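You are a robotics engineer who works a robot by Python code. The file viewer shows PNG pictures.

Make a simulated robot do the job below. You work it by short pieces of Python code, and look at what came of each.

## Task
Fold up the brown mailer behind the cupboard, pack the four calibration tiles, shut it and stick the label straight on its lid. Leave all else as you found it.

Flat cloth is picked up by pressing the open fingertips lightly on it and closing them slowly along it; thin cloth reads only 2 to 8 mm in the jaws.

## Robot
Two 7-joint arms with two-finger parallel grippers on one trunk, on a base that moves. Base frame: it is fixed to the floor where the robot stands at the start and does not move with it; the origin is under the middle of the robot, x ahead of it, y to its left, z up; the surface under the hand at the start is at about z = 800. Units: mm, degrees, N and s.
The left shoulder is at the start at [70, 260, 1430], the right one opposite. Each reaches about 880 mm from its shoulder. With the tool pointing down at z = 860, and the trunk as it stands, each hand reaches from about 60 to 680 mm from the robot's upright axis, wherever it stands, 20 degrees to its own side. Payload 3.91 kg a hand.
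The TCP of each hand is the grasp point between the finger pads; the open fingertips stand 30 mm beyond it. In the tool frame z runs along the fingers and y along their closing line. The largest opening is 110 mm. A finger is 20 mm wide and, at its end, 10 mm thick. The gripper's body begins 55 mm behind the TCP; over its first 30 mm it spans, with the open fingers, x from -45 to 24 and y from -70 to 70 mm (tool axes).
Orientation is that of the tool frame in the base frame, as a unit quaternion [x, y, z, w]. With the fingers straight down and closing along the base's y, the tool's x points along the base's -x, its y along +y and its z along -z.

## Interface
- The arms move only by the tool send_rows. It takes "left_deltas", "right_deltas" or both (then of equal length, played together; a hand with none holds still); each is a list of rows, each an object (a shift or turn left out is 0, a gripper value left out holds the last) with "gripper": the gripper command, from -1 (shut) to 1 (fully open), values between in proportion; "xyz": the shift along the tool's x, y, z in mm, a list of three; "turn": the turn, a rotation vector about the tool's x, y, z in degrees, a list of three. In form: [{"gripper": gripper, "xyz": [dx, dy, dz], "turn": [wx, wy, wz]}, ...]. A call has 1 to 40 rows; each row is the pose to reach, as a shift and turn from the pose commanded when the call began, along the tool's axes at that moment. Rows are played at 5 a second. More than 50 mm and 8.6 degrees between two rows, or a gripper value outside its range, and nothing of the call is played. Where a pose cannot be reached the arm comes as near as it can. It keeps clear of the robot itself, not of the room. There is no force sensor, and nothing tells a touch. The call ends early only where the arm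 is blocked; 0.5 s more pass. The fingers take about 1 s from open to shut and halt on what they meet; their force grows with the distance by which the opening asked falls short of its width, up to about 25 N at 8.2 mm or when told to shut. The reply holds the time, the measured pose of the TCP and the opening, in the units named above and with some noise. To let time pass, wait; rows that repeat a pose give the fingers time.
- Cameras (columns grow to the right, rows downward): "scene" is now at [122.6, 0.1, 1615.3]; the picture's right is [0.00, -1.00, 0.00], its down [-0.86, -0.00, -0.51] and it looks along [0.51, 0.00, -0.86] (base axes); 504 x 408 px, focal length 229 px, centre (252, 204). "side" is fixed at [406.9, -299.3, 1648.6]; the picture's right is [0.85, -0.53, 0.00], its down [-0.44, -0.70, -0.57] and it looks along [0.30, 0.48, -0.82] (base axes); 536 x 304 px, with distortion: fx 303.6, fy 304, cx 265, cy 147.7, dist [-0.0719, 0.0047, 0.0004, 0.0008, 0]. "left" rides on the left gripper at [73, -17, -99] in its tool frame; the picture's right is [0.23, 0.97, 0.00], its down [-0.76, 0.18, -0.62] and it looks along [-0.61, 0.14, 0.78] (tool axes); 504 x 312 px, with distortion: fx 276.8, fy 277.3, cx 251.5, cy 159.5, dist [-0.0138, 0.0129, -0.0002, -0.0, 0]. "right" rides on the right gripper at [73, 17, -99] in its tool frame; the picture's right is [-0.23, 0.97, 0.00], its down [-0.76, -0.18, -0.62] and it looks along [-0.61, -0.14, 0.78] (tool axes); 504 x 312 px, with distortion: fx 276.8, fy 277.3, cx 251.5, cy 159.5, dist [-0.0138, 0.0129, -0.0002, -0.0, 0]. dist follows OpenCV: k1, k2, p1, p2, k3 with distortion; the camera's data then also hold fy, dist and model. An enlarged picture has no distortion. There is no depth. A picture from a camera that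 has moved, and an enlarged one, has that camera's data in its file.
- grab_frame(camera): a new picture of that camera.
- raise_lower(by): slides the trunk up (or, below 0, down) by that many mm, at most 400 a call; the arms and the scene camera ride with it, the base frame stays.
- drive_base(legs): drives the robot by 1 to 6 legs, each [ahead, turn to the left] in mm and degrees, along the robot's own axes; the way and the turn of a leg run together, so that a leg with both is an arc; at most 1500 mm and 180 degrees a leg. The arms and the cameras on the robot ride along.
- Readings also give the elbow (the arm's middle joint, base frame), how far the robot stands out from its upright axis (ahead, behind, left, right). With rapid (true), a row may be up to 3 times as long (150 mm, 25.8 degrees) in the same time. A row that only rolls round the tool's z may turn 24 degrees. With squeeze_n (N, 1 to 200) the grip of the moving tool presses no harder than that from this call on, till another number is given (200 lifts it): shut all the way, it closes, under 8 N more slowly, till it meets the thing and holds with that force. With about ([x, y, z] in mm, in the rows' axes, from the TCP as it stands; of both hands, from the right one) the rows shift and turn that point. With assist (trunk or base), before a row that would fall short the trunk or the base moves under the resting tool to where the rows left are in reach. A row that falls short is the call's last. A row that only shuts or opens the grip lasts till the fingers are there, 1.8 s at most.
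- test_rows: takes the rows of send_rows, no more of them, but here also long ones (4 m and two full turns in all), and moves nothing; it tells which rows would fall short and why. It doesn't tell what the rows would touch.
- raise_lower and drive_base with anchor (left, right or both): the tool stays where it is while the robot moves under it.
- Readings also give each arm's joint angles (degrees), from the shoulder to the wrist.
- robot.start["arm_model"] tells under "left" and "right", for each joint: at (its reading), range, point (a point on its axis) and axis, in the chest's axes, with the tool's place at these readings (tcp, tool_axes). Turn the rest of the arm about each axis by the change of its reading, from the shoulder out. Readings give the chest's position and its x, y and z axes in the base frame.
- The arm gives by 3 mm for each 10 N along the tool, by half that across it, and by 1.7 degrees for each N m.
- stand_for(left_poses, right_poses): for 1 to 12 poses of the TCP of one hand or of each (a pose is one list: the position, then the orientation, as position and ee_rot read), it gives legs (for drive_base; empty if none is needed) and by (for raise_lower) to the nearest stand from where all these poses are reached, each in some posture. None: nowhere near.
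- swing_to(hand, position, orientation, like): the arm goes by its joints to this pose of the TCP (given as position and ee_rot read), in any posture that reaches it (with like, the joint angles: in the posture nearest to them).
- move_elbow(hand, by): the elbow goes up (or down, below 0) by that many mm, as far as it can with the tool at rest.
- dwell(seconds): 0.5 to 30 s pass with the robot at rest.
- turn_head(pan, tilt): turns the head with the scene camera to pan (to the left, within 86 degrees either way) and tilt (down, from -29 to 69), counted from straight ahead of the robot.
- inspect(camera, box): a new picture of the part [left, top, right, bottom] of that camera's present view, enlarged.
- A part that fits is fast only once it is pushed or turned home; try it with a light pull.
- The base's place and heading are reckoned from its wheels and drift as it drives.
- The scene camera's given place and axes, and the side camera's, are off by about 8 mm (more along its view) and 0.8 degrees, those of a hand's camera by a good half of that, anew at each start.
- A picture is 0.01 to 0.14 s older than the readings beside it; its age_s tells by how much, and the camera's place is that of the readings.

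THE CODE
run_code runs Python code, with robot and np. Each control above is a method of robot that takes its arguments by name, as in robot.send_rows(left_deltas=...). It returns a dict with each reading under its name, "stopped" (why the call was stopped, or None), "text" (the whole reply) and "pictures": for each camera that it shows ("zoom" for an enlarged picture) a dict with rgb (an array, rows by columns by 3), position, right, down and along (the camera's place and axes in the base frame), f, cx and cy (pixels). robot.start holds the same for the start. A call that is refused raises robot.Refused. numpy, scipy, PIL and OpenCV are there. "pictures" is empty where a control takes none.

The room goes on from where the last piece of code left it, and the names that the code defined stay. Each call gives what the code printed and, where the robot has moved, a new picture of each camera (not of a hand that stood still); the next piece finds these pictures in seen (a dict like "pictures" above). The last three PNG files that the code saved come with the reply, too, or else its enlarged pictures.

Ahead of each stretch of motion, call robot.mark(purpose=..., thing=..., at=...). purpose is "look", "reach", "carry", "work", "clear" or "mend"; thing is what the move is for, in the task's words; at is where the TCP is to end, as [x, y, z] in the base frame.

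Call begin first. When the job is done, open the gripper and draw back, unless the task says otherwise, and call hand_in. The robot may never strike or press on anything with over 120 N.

Request:
begin()

```text
The code runs in /workdir/runs/start0.
t: 0.0
left_position: [508.6, 286.0, 910.0]
left_ee_rot: [0.0, 1.0, 0.0, 0.0]
left_opening: 109.9
left_joint angles: [15.3, 1.0, 3.1, 85.5, 0.7, -100.9, -3.9]
left_elbow: [200.4, 265.4, 1073.7]
right_position: [584.3, -270.3, 1020.1]
right_ee_rot: [-0.001, 1.0, 0.0, 0.0]
right_opening: 109.9
right_joint angles: [86.0, 26.2, -115.4, 74.9, -62.8, 3.3, 140.4]
right_elbow: [420.2, -398.6, 1393.5]
trunk travel left (down, up): [-940.0, 0.0]
robot x, y, heading: [-2.7, -0.6, -0.1]
stands out: [638.0, 284.0, 357.0, 485.0]
chest position: [1.0, -0.7, 1429.7]
chest axes: [[1.0, 0.0, -0.0002], [0.0, 1.0, 0.0], [0.0002, 0.0, 1.0]]
head pan, tilt: [0.2, 59.6]
at 0 s; pictures: scene, right, left, side
```

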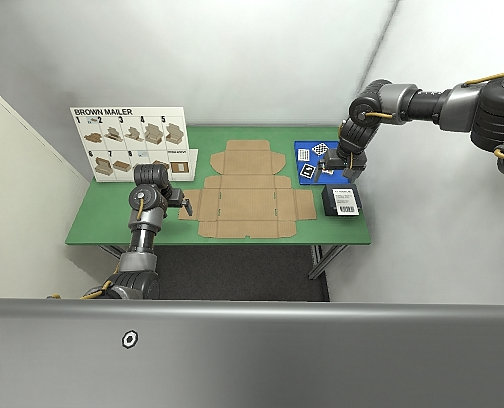

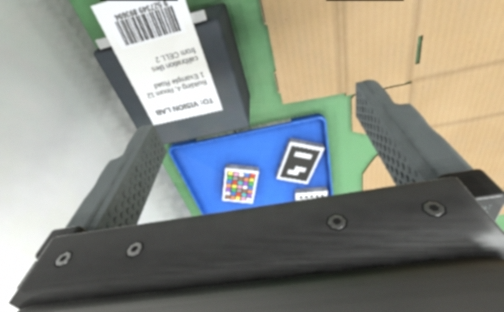

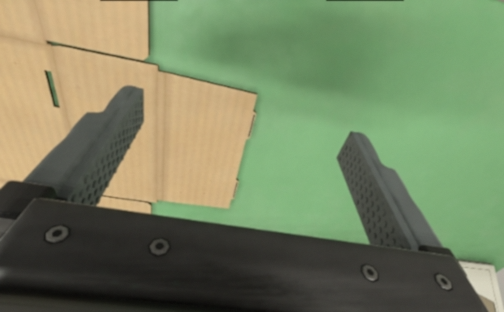

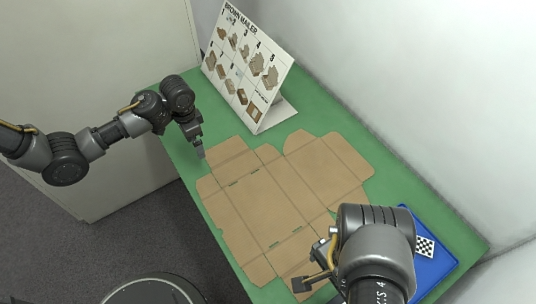

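```python
import numpy as np, cv2
from PIL import Image
print(robot.start.keys())
print(robot.start['text'] if 'text' in robot.start else '')
print(robot.start['arm_model'])
r=robot.inspect(camera='scene', box=[65,100,205,190])
print(r['pictures']['zoom']['rgb'].shape)
r2=robot.inspect(camera='scene', box=[170,130,330,250])
r3=robot.inspect(camera='scene', box=[285,130,385,230])
```

```text
dict_keys(['stopped', 'text', 't', 'left_position', 'left_ee_rot', 'left_opening', 'left_joint angles', 'left_elbow', 'right_position', 'right_ee_rot', 'right_opening', 'right_joint angles', 'right_elbow', 'trunk travel left (down, up)', 'robot x, y, heading', 'stands out', 'chest position', 'chest axes', 'head pan, tilt', 'pictures', 'arm_model'])
t: 0.0
left_position: [508.6, 286.0, 910.0]
left_ee_rot: [0.0, 1.0, 0.0, 0.0]
left_opening: 109.9
left_joint angles: [15.3, 1.0, 3.1, 85.5, 0.7, -100.9, -3.9]
left_elbow: [200.4, 265.4, 1073.7]
right_position: [584.3, -270.3, 1020.1]
right_ee_rot: [-0.001, 1.0, 0.0, 0.0]
right_opening: 109.9
right_joint angles: [86.0, 26.2, -115.4, 74.9, -62.8, 3.3, 140.4]
right_elbow: [420.2, -398.6, 1393.5]
trunk travel left (down, up): [-940.0, 0.0]
robot x, y, heading: [-2.7, -0.6, -0.1]
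stands out: [638.0, 284.0, 357.0, 485.0]
chest position: [1.0, -0.7, 1429.7]
chest axes: [[1.0, 0.0, -0.0002], [0.0, 1.0, 0.0], [0.0002, 0.0, 1.0]]
head pan, tilt: [0.2, 59.6]
{'left': {'at': [15.35, 0.98, 3.08, 85.53, 0.69, -100.91, -3.92], 'range': [[-66.0, 170.0], [-23.0, 147.0], [-147.0, 147.0], [2.0, 144.0], [-84.0, 84.0], [-115.0, 115.0], [-172.0, 172.0]], 'point': [[69.7, 187.8, 0.1], [69.7, 260.2, 0.1], [99.8, 262.1, -109.4], [199.8, 268.3, -356.5], [433.2, 281.5, -343.0], [509.1, 286.7, -328.4], [509.1, 286.7, -383.4]], 'axis': [[0.0, -1.0, 0.0], [0.9643, 0.0, 0.2649], [-0.2648, -0.0171, 0.9641], [0.0564, -0.9984, -0.0022], [-0.1889, -0.0129, 0.9819], [0.0682, -0.9977, 0.0001], [-0.0001, 0.0, 1.0]], 'slides': [False, False, False, False, False, False, False], 'tcp': [509.1, 286.7, -518.4], 'tool_axes': [[-1.0, 0.0001, -0.0001], [0.0001, 1.0, 0.0], [0.0001, 0.0, -1.0]]}, 'right': {'at': [85.98, 26.16, -115.38, 74.89, -62.83, 3.33, 140.36], 'range': [[-66.0, 170.0], [-23.0, 147.0], [-147.0, 147.0], [2.0, 144.0], [-84.0, 84.0], [-115.0, 115.0], [-172.0, 172.0]], 'point': [[69.7, -187.7, 0.1], [69.7, -260.1, 0.1], [171.4, -310.1, -7.0], [419.9, -401.8, -37.8], [580.3, -266.5, -141.8], [583.7, -269.4, -219.2], [583.7, -269.4, -274.2]], 'axis': [[0.0, -1.0, 0.0], [-0.0699, 0.0, -0.9976], [0.8954, -0.4409, -0.0628], [0.2517, 0.3847, 0.8881], [0.7687, -0.637, 0.0581], [0.6381, 0.77, -0.0002], [-0.0001, -0.0002, -1.0]], 'slides': [False, False, False, False, False, False, False], 'tcp': [583.7, -269.4, -409.2], 'tool_axes': [[-1.0, 0.0002, 0.0001], [0.0002, 1.0, -0.0002], [-0.0001, -0.0002, -1.0]]}}
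(408, 504, 3)
at 0 s; pictures: 002_zoom.png, 003_zoom.png, 004_zoom.png
```

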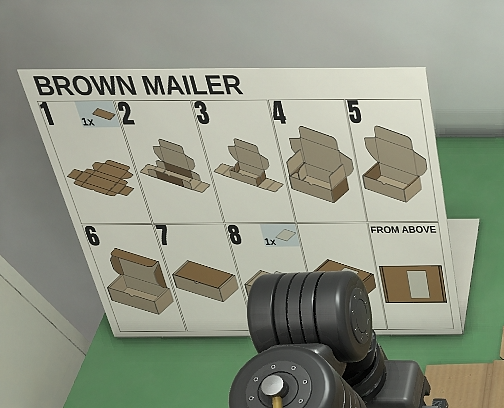

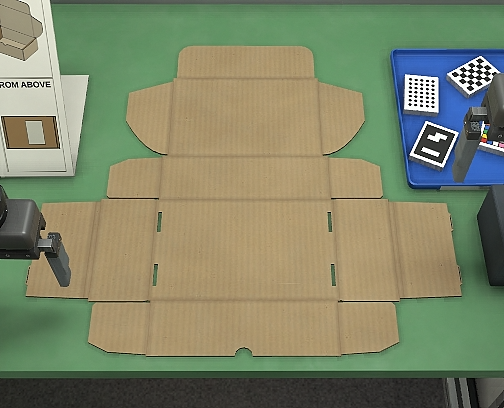

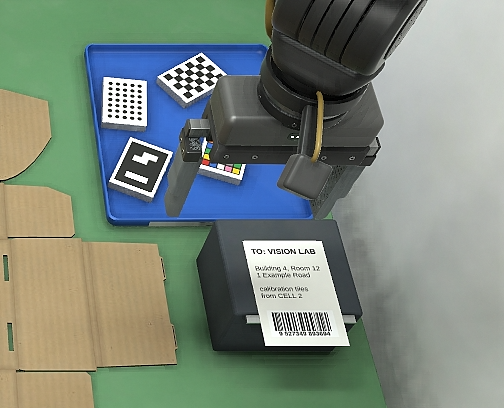

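```python
r=robot.inspect(camera='scene', box=[75,113,135,158])
r=robot.inspect(camera='scene', box=[125,113,195,158])
r=robot.inspect(camera='scene', box=[85,145,145,190])
```

```text
at 0 s; pictures: 005_zoom.png, 006_zoom.png, 007_zoom.png
```

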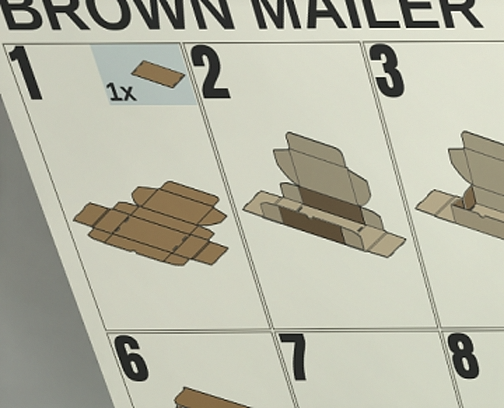

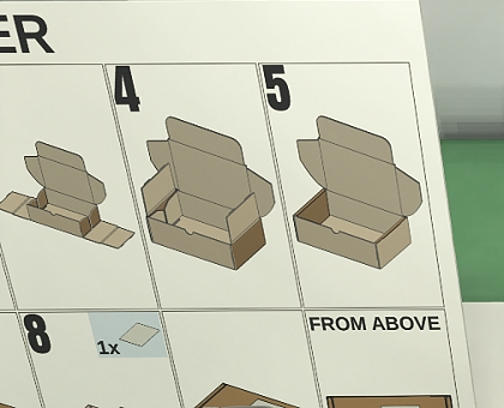

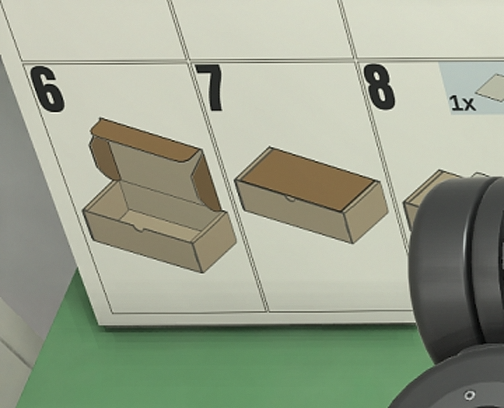

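```python
r=robot.inspect(camera='scene', box=[140,145,200,190])
r=robot.inspect(camera='side', box=[190,0,310,140])
r=robot.inspect(camera='side', box=[205,50,285,135])
```

```text
at 0 s; pictures: 008_zoom.png, 009_zoom.png, 010_zoom.png
```

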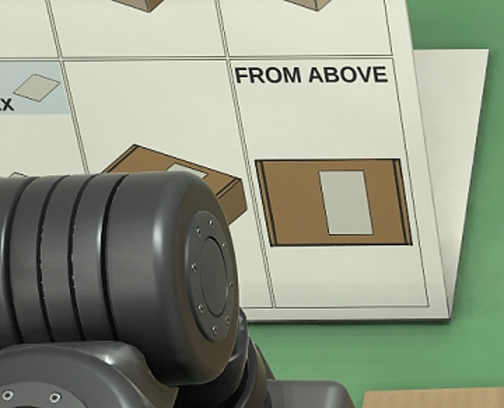

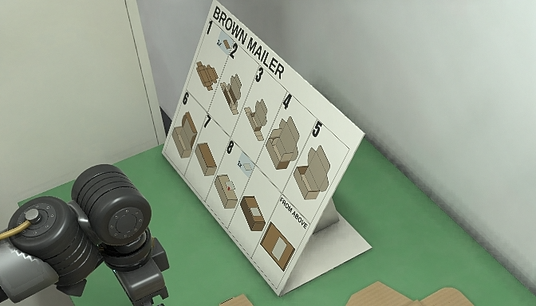

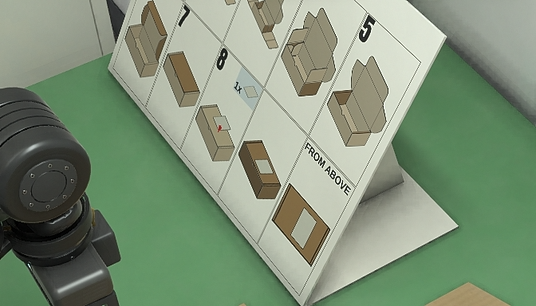

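```python
def zoom(cam, box, name=None, scale=2):
    r=robot.inspect(camera=cam, box=box)
    p=r['pictures']['zoom']
    if name:
        im=Image.fromarray(p['rgb']); im=im.resize((im.width*scale,im.height*scale),Image.LANCZOS); im.save(name)
    return p
a=zoom('scene',[98,120,148,150],'a.png')
b=zoom('scene',[140,118,195,150],'b.png')
c=zoom('side',[225,50,275,125],'c.png')
print({k:v for k,v in a.items() if k!='rgb'})
print({k:v for k,v in robot.start['pictures']['side'].items() if k!='rgb'})
print({k:v for k,v in robot.start['pictures']['left'].items() if k!='rgb'})
```

```text
{'position': array([1.2260e+02, 1.0000e-01, 1.6153e+03]), 'right': array([ 0.0028, -1.    ,  0.    ]), 'down': array([-0.863 , -0.0024, -0.5052]), 'along': array([ 0.5052,  0.0014, -0.863 ]), 'f': 2305.0, 'cx': 1552.3, 'cy': 899.5, 'age_s': 0.019}
{'position': array([ 406.9, -299.3, 1648.6]), 'right': array([ 0.8479, -0.5301,  0.    ]), 'down': array([-0.4359, -0.6972, -0.5691]), 'along': array([ 0.3017,  0.4826, -0.8222]), 'f': 303.6, 'cx': 265.0, 'cy': 147.7, 'fy': 304.0, 'dist': array([-0.0719,  0.0047,  0.0004,  0.0008,  0.    ]), 'model': 'radial', 'age_s': 0.118}
{'position': array([ 436.3,  270.9, 1009.1]), 'right': array([-0.2273,  0.9739,  0.0012]), 'down': array([0.7621, 0.1771, 0.6227]), 'along': array([ 0.6062,  0.1425, -0.7824]), 'f': 276.8, 'cx': 251.5, 'cy': 159.5, 'fy': 277.3, 'dist': array([-0.0138,  0.0129, -0.0002, -0.    ,  0.    ]), 'model': 'radial', 'age_s': 0.041}
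at 0 s; pictures: a.png, b.png, c.png
```

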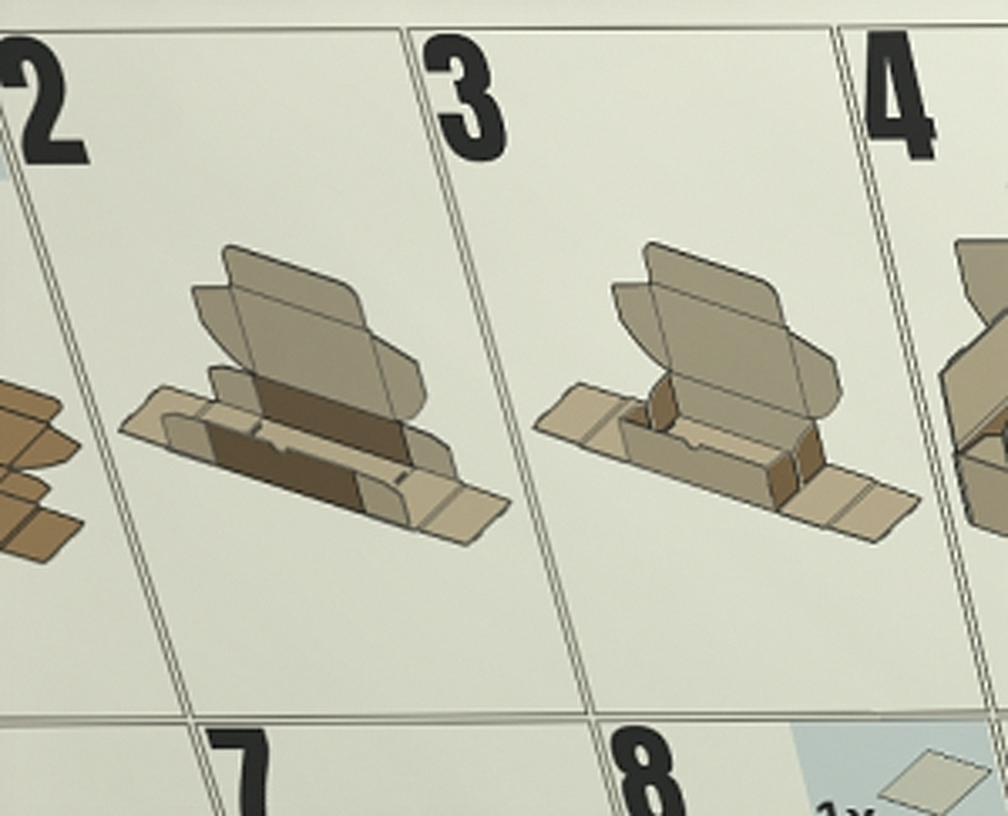

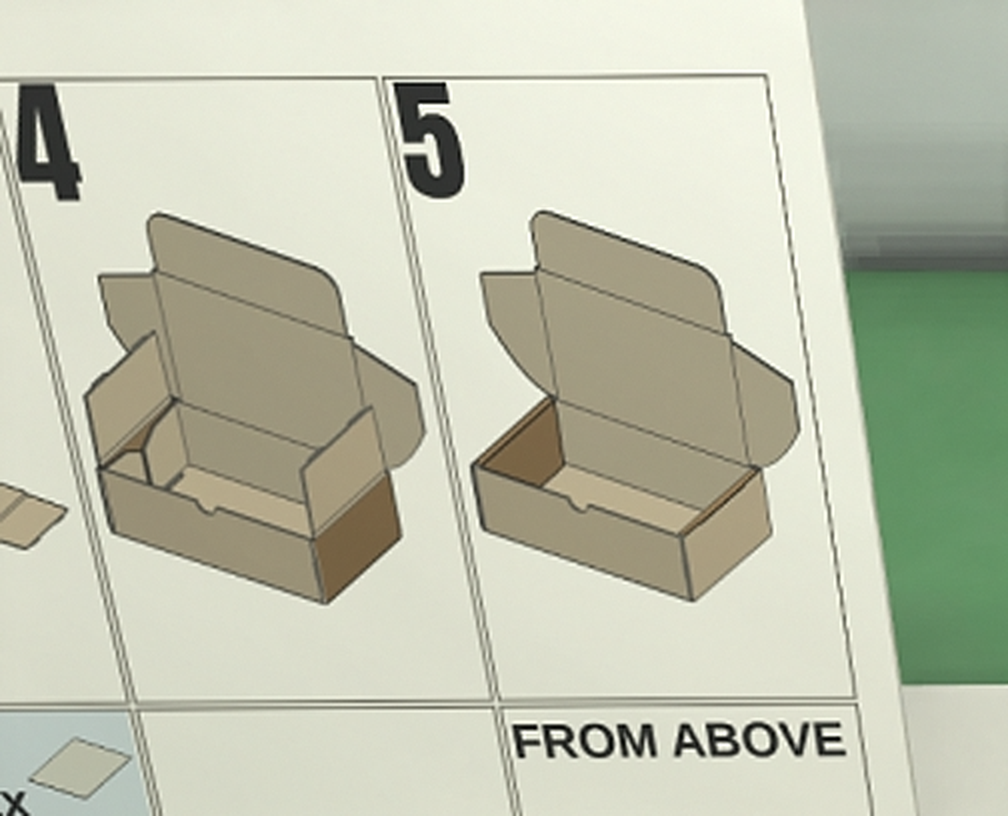

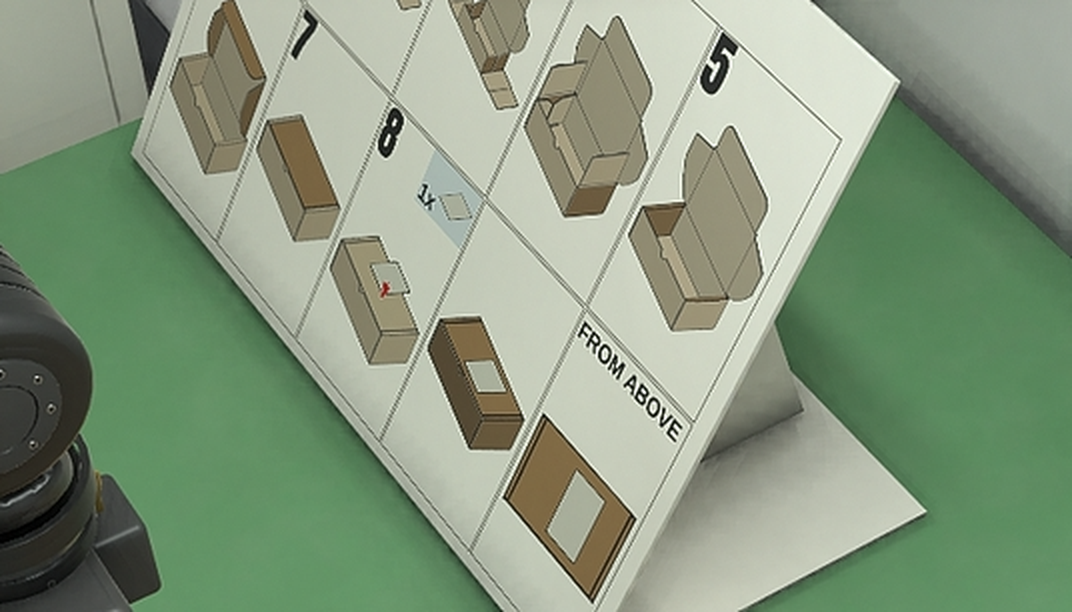

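```python
from scipy.spatial.transform import Rotation as Rot
def proj(p, P):
    P=np.atleast_2d(np.asarray(P,float)); d=P-p['position']
    x=d@p['right']; y=d@p['down']; z=d@p['along']
    x=x/z; y=y/z
    if 'dist' in p and p.get('dist') is not None:
        k1,k2,p1,p2,k3=p['dist']; r2=x*x+y*y
        f=1+k1*r2+k2*r2*r2+k3*r2**3
        x,y=x*f+2*p1*x*y+p2*(r2+2*x*x), y*f+p1*(r2+2*y*y)+2*p2*x*y
    return np.stack([p['cx']+p['f']*x, p['cy']+p.get('fy',p['f'])*y],-1)
def ray(p,u,v):
    x=(u-p['cx'])/p['f']; y=(v-p['cy'])/p.get('fy',p['f'])
    if 'dist' in p and p.get('dist') is not None:
        K=np.array([[p['f'],0,p['cx']],[0,p.get('fy',p['f']),p['cy']],[0,0,1]])
        x,y=cv2.undistortPoints(np.array([[[u,v]]],float),K,np.array(p['dist']))[0,0]
    d=x*np.array(p['right'])+y*np.array(p['down'])+np.array(p['along'])
    return d/np.linalg.norm(d)
def onz(p,u,v,z):
    d=ray(p,u,v); return p['position']+d*(z-p['position'][2])/d[2]
def tri(obs):
    A=np.zeros((3,3));b=np.zeros(3)
    for p,u,v in obs:
        d=ray(p,u,v); M=np.eye(3)-np.outer(d,d); A+=M; b+=M@p['position']
    X=np.linalg.solve(A,b)
    return X,[np.linalg.norm(np.cross(X-p['position'],ray(p,u,v))) for p,u,v in obs]
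def ortho(p,x0,x1,y0,y1,z,s=2,name=None,grid=50):
    # up = +x, right = -y
    H=int((x1-x0)*s); W=int((y1-y0)*s)
    xs=x1-np.arange(H)/s; ys=y1-np.arange(W)/s
    X,Y=np.meshgrid(xs,ys,indexing='ij')
    uv=proj(p,np.stack([X.ravel(),Y.ravel(),np.full(X.size,z)],-1)).astype(np.float32)
    im=cv2.remap(p['rgb'],uv[:,0].reshape(H,W),uv[:,1].reshape(H,W),cv2.INTER_CUBIC)
    raw=im.copy()
    if grid:
        for x in np.arange(np.ceil(x0/grid)*grid,x1,grid):
            r=int((x1-x)*s); cv2.line(im,(0,r),(8,r),(255,0,0),1); cv2.putText(im,str(int(x)),(10,r+4),0,0.4,(255,0,0),1)
            for y in np.arange(np.ceil(y0/grid)*grid,y1,grid):
                c=int((y1-y)*s); cv2.drawMarker(im,(c,r),(255,0,0),cv2.MARKER_CROSS,5,1)
        for y in np.arange(np.ceil(y0/grid)*grid,y1,grid):
            c=int((y1-y)*s); cv2.putText(im,str(int(y)),(c-12,12),0,0.4,(255,0,0),1)
    if name: Image.fromarray(im).save(name)
    return raw
zs=zoom('scene',[170,130,330,250])
ortho(zs,430,950,-290,310,802,2,'o1.png')
zd=zoom('side',[185,115,385,300])
ortho(zd,430,950,-290,310,802,2,'o2.png')
```

```text
at 0 s; pictures: o1.png, o2.png
```

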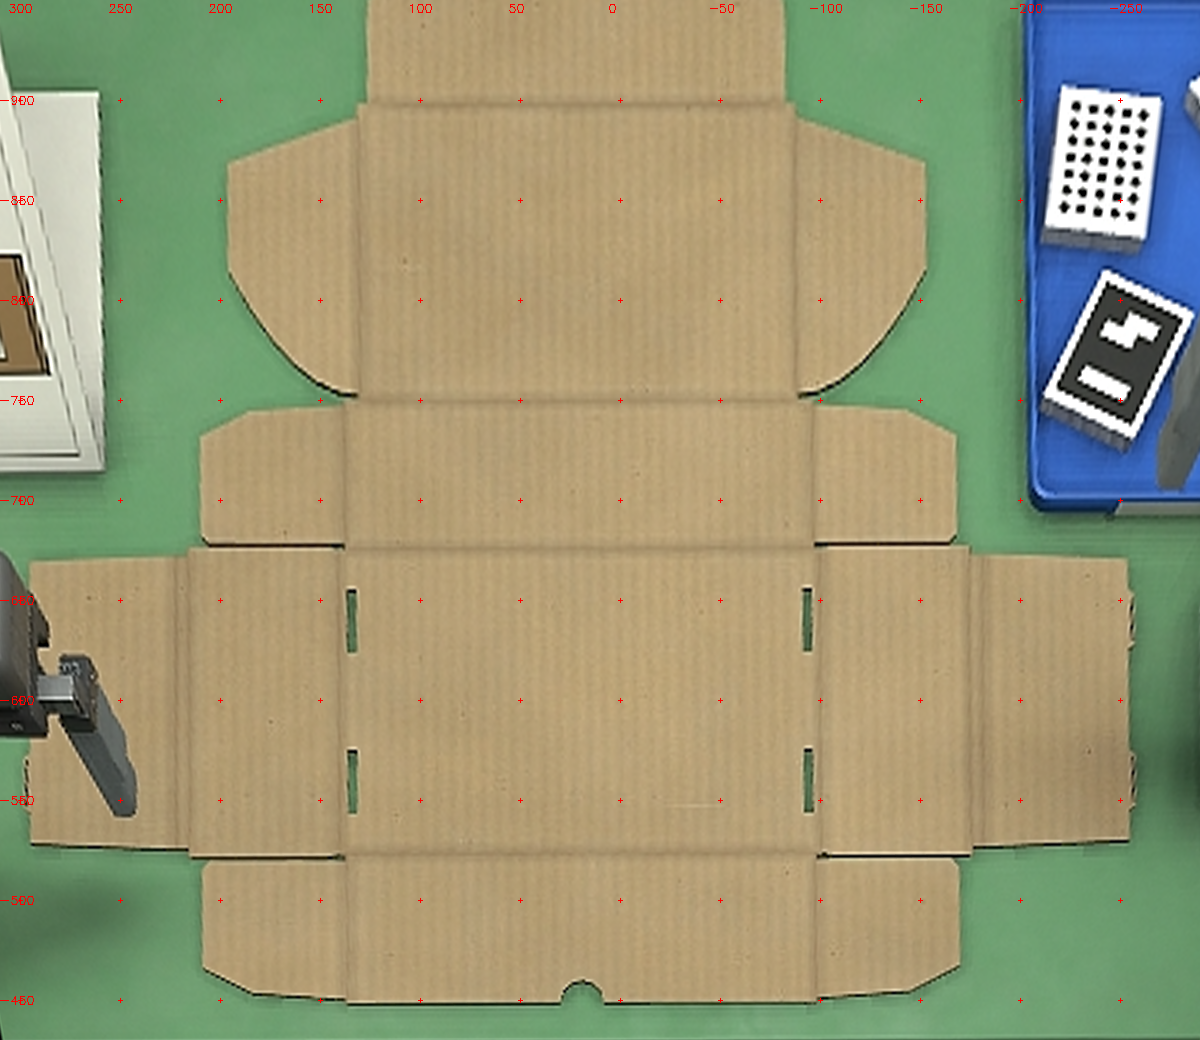

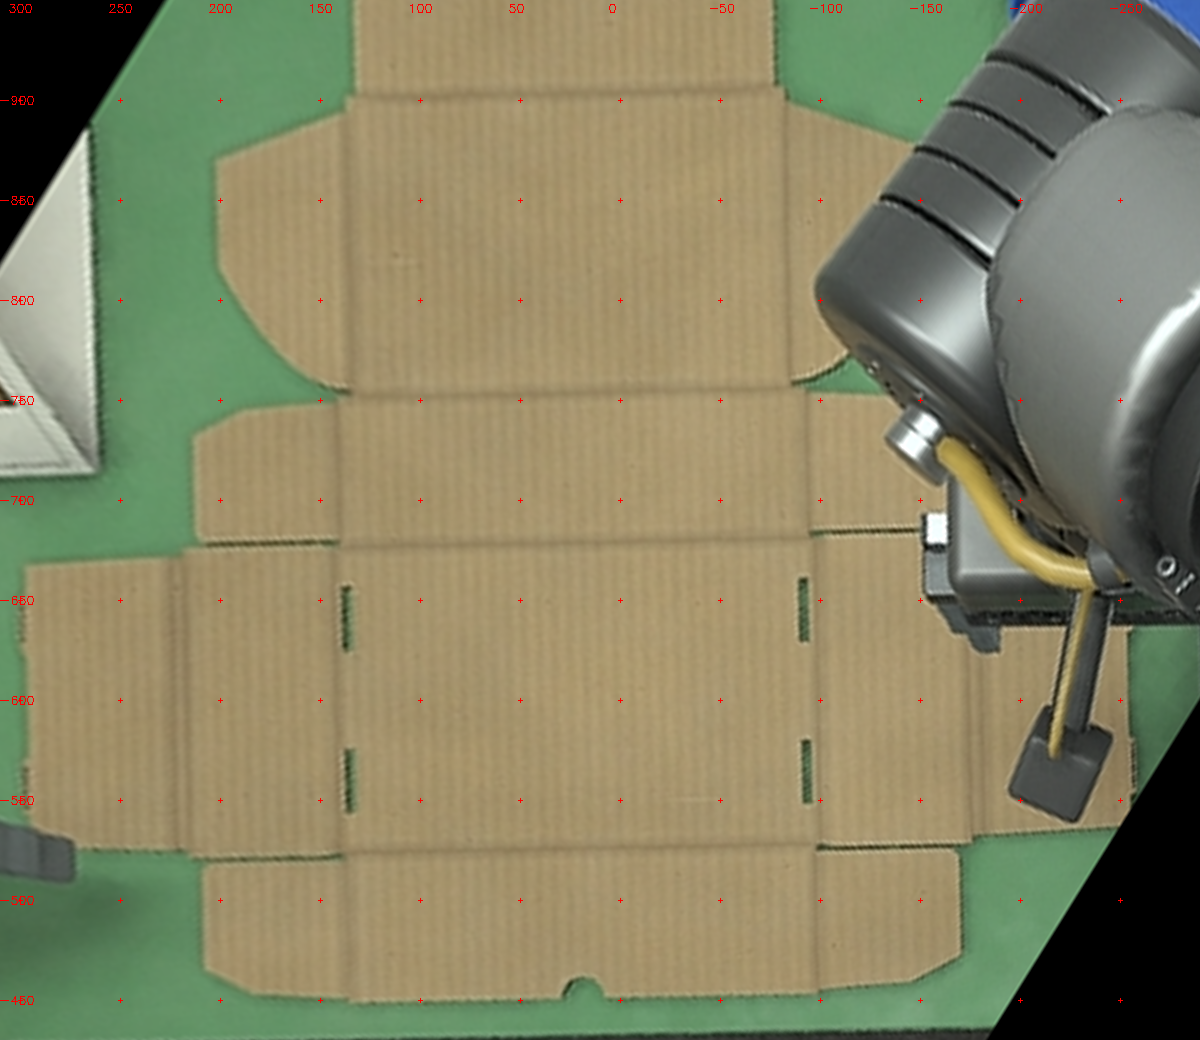

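```python
zl=zoom('left',[100,40,280,220],'a.png')
zl2=zoom('left',[200,80,290,140],'b.png')
zl3=zoom('side',[175,120,235,180],'c.png')
```

```text
at 0 s; pictures: a.png, b.png, c.png
```

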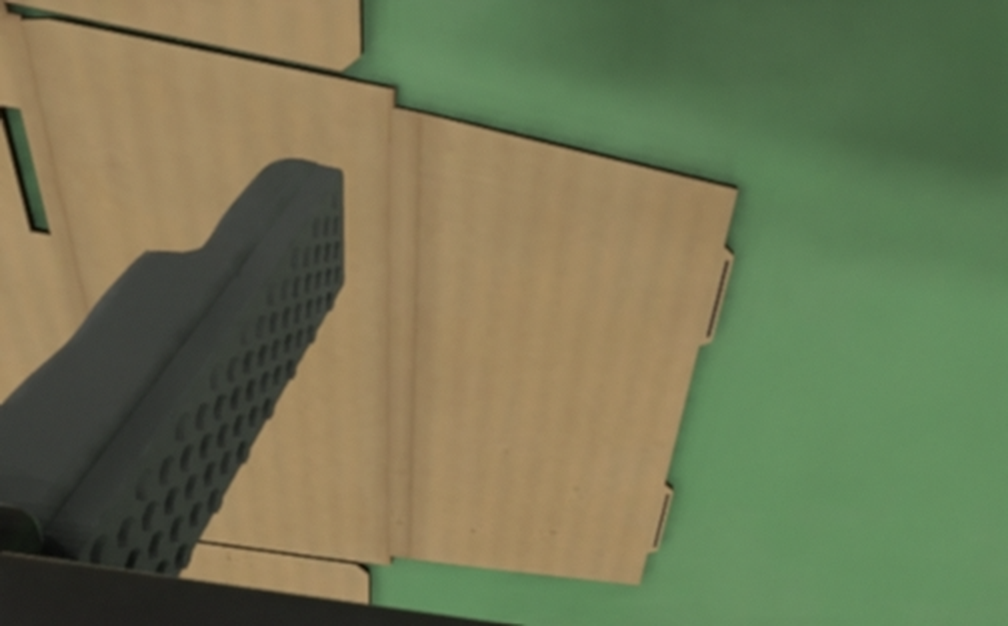

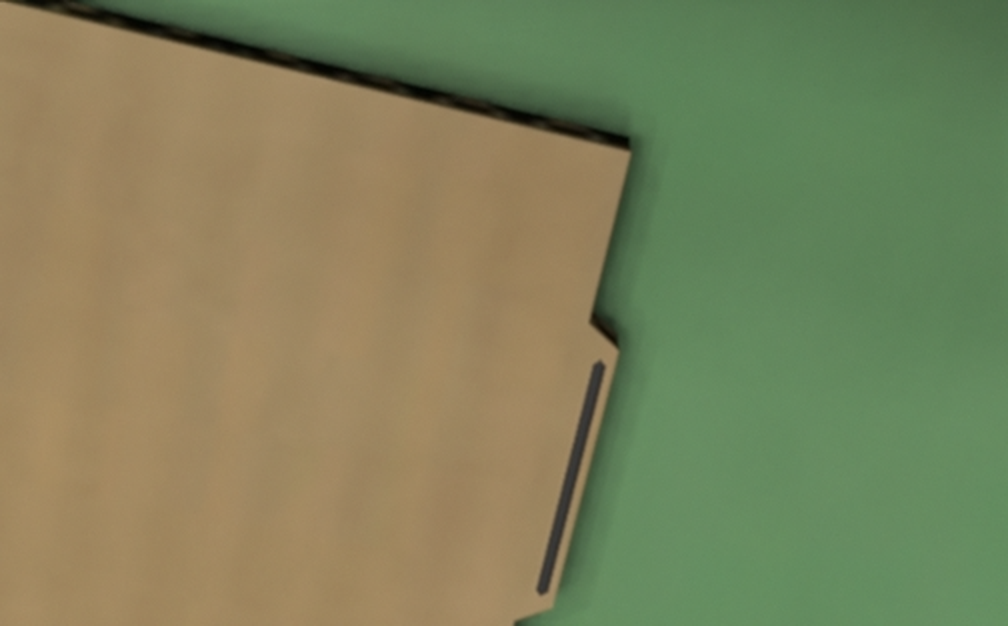

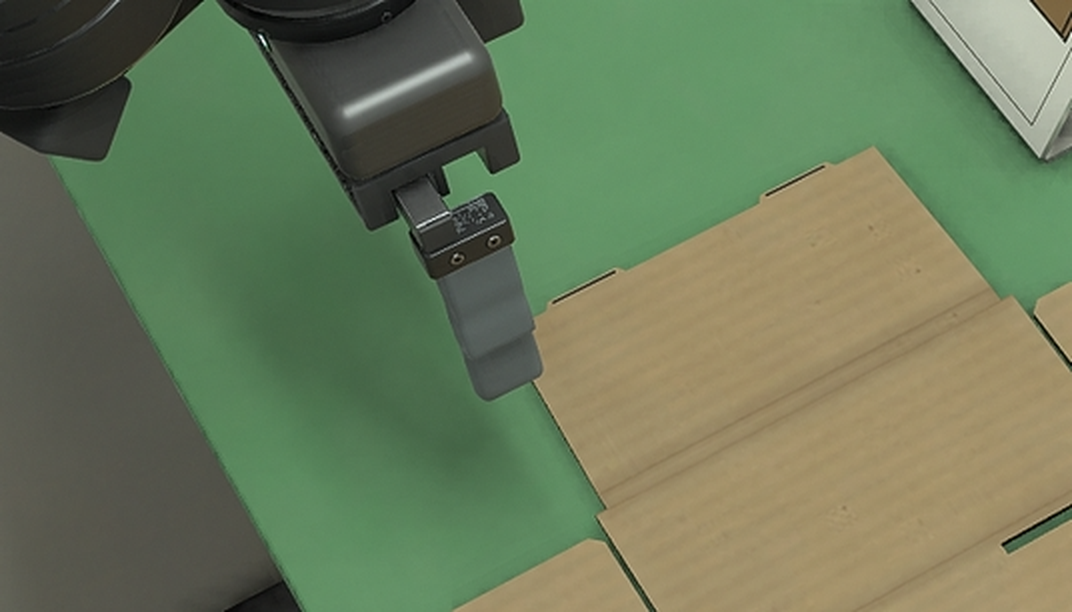

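```python
zl=zoom('left',[0,0,300,230])
zr=zoom('right',[200,0,504,220])
ortho(zl,480,720,80,330,802,4,'o1.png',grid=20)
ortho(zr,480,900,-340,0,802,2.5,'o2.png',grid=20)
zs2=zoom('scene',[60,120,380,260])
ortho(zs2,380,1100,-520,750,800,1,'o3.png',grid=50)
```

```text
at 0 s; pictures: o1.png, o2.png, o3.png
```

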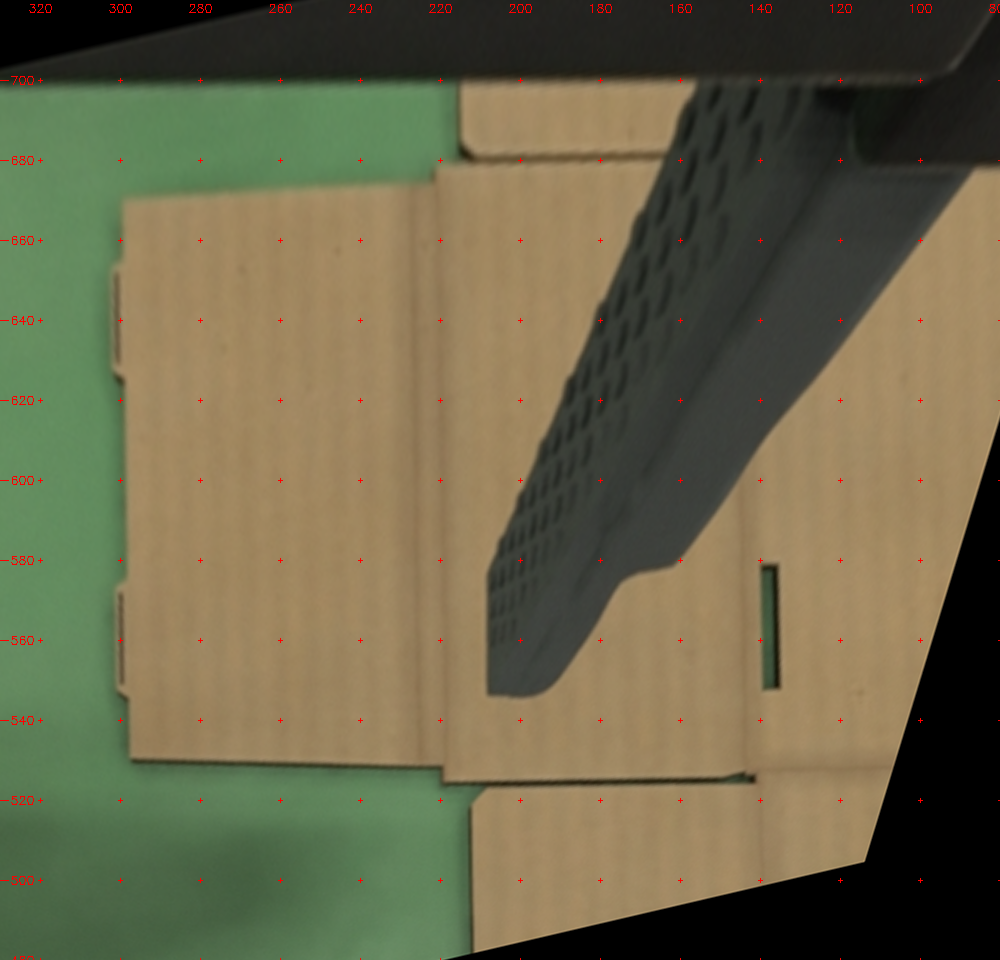

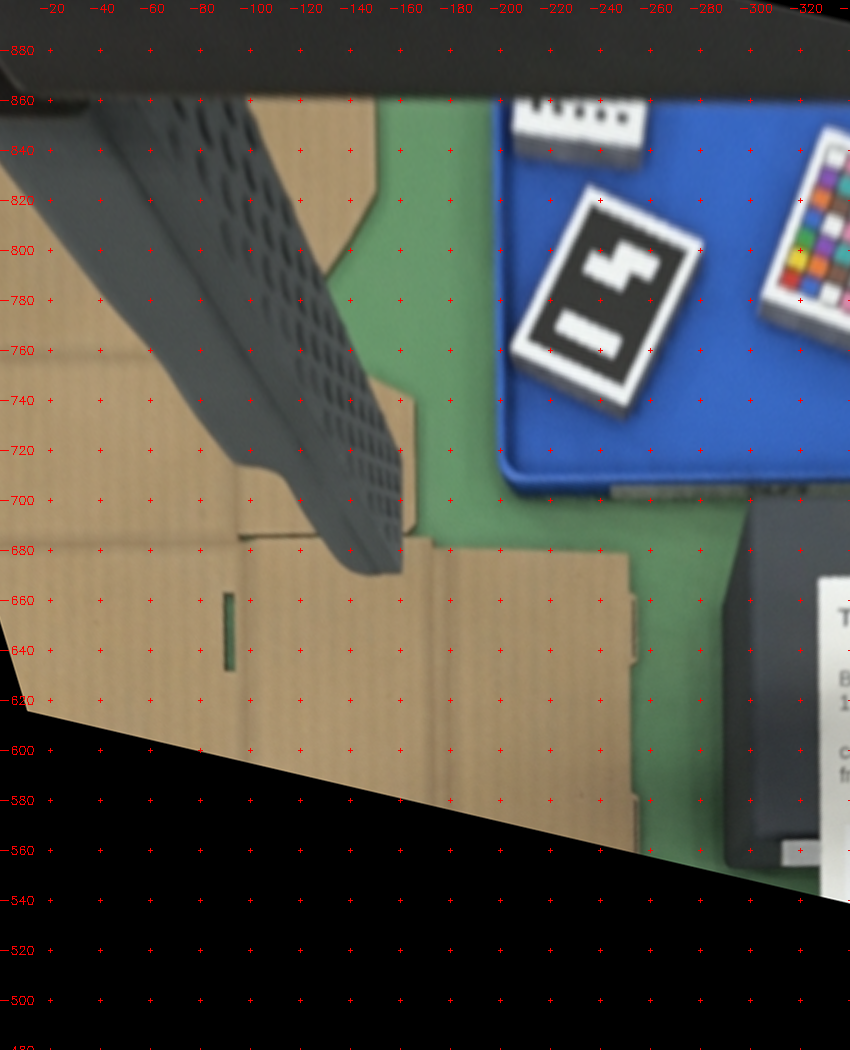

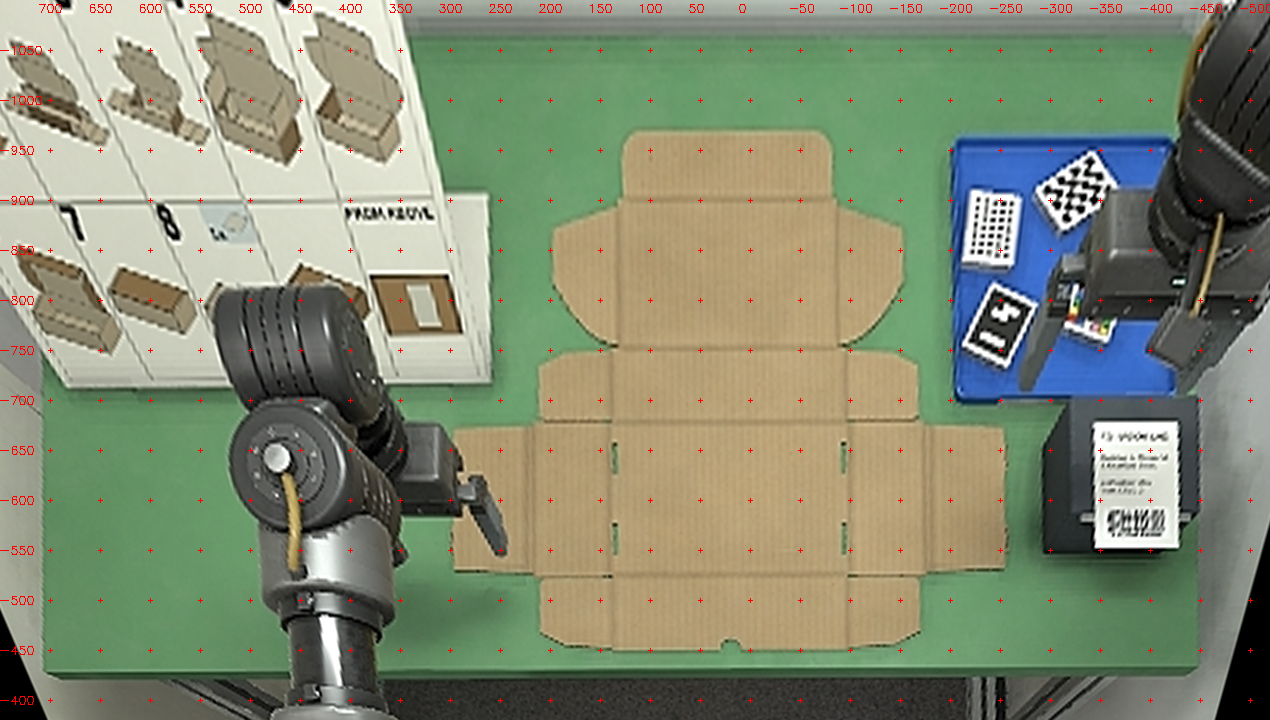

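```python
S0=robot.start['pictures']['scene']
a=zoom('scene',[280,0,504,310],'a.png')
b=zoom('scene',[0,80,200,310],'b.png')
c=zoom('side',[0,150,280,304],'c.png')
t=robot.test_rows(left_deltas=[{'xyz':[-100,-200,0]}])
print(t)
```

```text
{'stopped': None, 'text': 'every row is in reach', 'every row is in reach': '', 'pictures': {}}
at 0 s; pictures: scene, side, a.png, b.png, c.png
```

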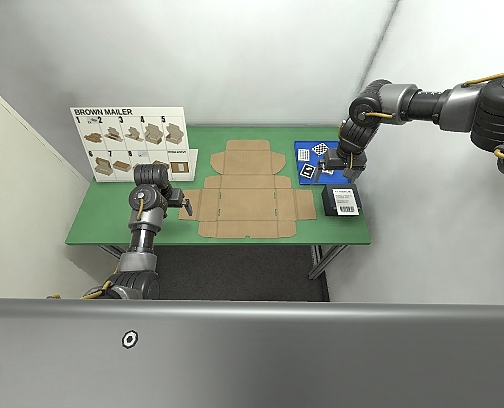

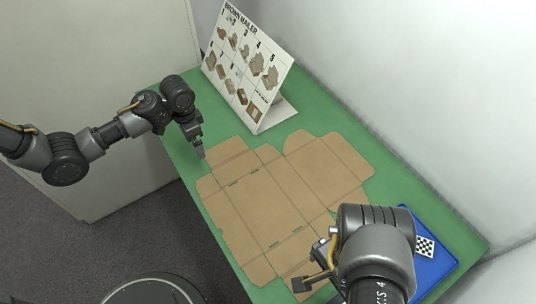

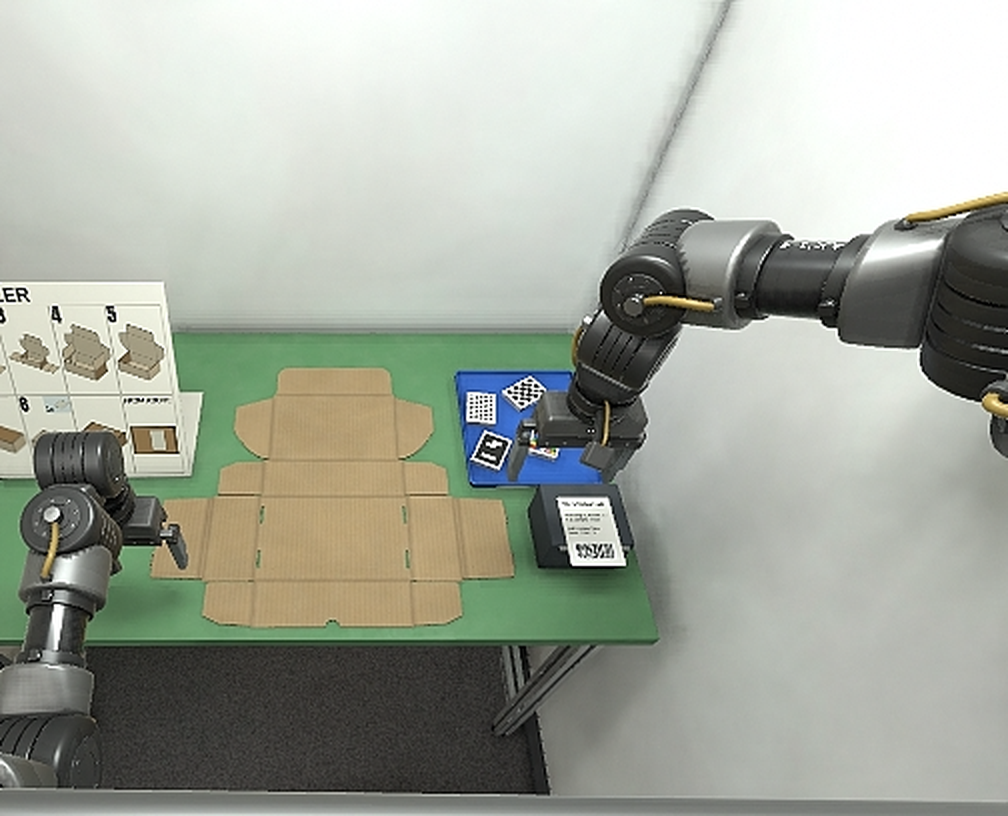

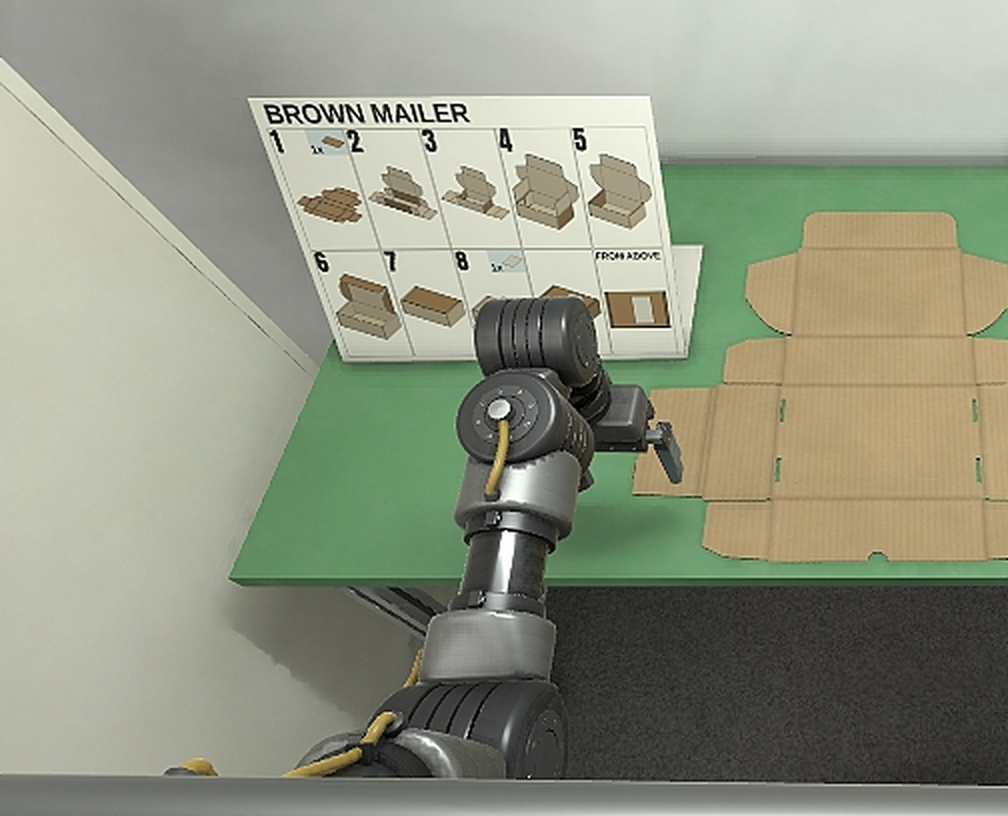

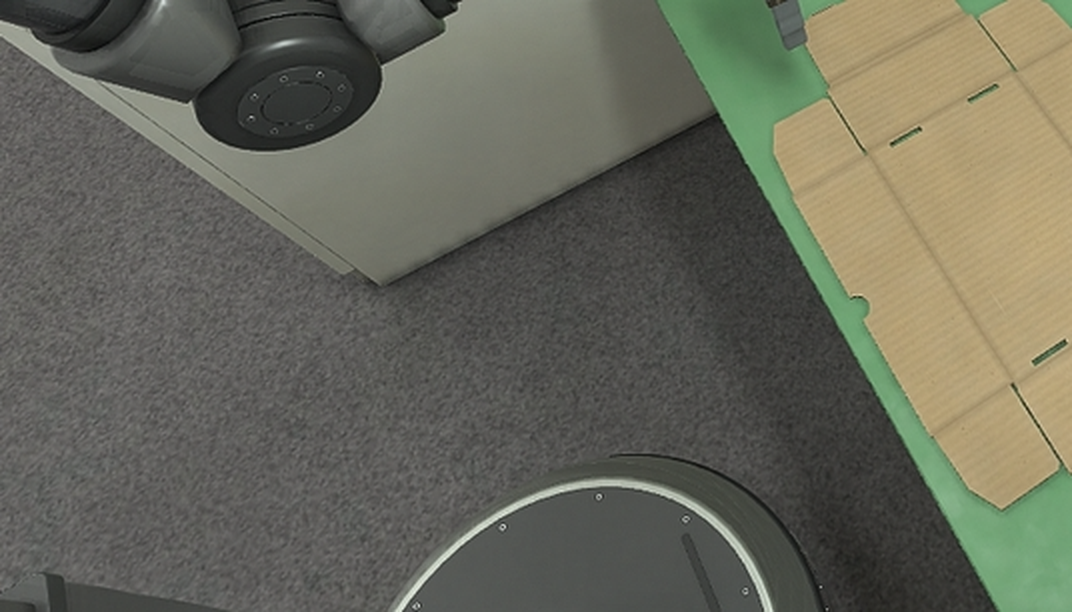

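```python
print('right wall floor', onz(a,535/2,790/2,0), onz(a,520/2,730/2,0), 'skirting top',onz(a,550/2,790/2,80))
print('wall corner ray', [ (lambda d: a['position']+d*(1075-a['position'][0])/d[0])(ray(a,u/2,v/2)) for u,v in [(725,5),(640,205)]])
print('cupboard', onz(c,382/2,285/2,0), onz(c,715/2,120/2,0))
print('leg', onz(a,500/2,733/2,0))
AM=robot.start['arm_model']
def fk(hand,q,full=False):
    m=AM[hand]; R=np.eye(3); t=np.zeros(3); pts=[]; axs=[]
    for i in range(7):
        p=np.array(m['point'][i]); ax=np.array(m['axis'][i]); ax=ax/np.linalg.norm(ax)
        pts.append(R@p+t); axs.append(R@ax)
        Ri=Rot.from_rotvec(ax*np.radians(q[i]-m['at'][i])).as_matrix()
        t=t+R@(p-Ri@p); R=R@Ri
    tcp=R@np.array(m['tcp'])+t; Rt=R@np.array(m['tool_axes']).T
    return (tcp,Rt,np.array(pts),np.array(axs)) if full else (tcp,Rt)
for h in ('left','right'):
    tcp,Rt,pts,axs=fk(h,[0]*7,True); print(h); print(np.round(pts,1)); print(np.round(axs,2)); print(tcp.round(1)); print(Rt.round(2))
```

```text
right wall floor [ 338.00404194 -474.41385068    0.        ] [ 484.02899556 -458.07972447    0.        ] skirting top [ 327.43546578 -486.48838443   80.        ]
wall corner ray [array([1075.        , -471.27095743, 1302.83127908]), array([1075.        , -472.91763393, 1048.82672992])]
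cupboard [-128.29321063  752.20046347    0.        ] [437.78877389 749.41439217   0.        ]
leg [ 476.2361127  -404.74686047    0.        ]
left
[[ 6.970e+01  1.878e+02  1.000e-01]
 [ 6.970e+01  2.602e+02  1.000e-01]
 [ 6.970e+01  2.602e+02 -1.135e+02]
 [ 1.008e+02  2.602e+02 -3.783e+02]
 [ 6.980e+01  2.602e+02 -6.104e+02]
 [ 6.980e+01  2.602e+02 -6.879e+02]
 [ 6.980e+01  2.602e+02 -7.429e+02]]
[[ 0. -1.  0.]
 [ 1.  0.  0.]
 [-0.  0.  1.]
 [ 0. -1.  0.]
 [ 1.  0.  0.]
 [ 0. -1.  0.]
 [-0. -0.  1.]]
[  69.8  260.2 -877.9]
[[-1. -0.  0.]
 [-0.  1.  0.]
 [-0.  0. -1.]]
right
[[ 6.970e+01 -1.877e+02  1.000e-01]
 [ 6.970e+01 -2.601e+02  1.000e-01]
 [ 6.970e+01 -2.600e+02 -1.134e+02]
 [ 1.007e+02 -2.600e+02 -3.783e+02]
 [ 6.970e+01 -2.600e+02 -6.104e+02]
 [ 6.980e+01 -2.600e+02 -6.880e+02]
 [ 6.980e+01 -2.600e+02 -7.430e+02]]
[[ 0. -1.  0.]
 [-1.  0. -0.]
 [ 0. -0. -1.]
 [-0. -1.  0.]
 [-1. -0. -0.]
 [ 0. -1.  0.]
 [ 0.  0. -1.]]
[  69.8 -260.  -878. ]
[[-1.  0.  0.]
 [ 0.  1.  0.]
 [-0.  0. -1.]]
at 0 s; pictures: none, as the robot has not moved
```

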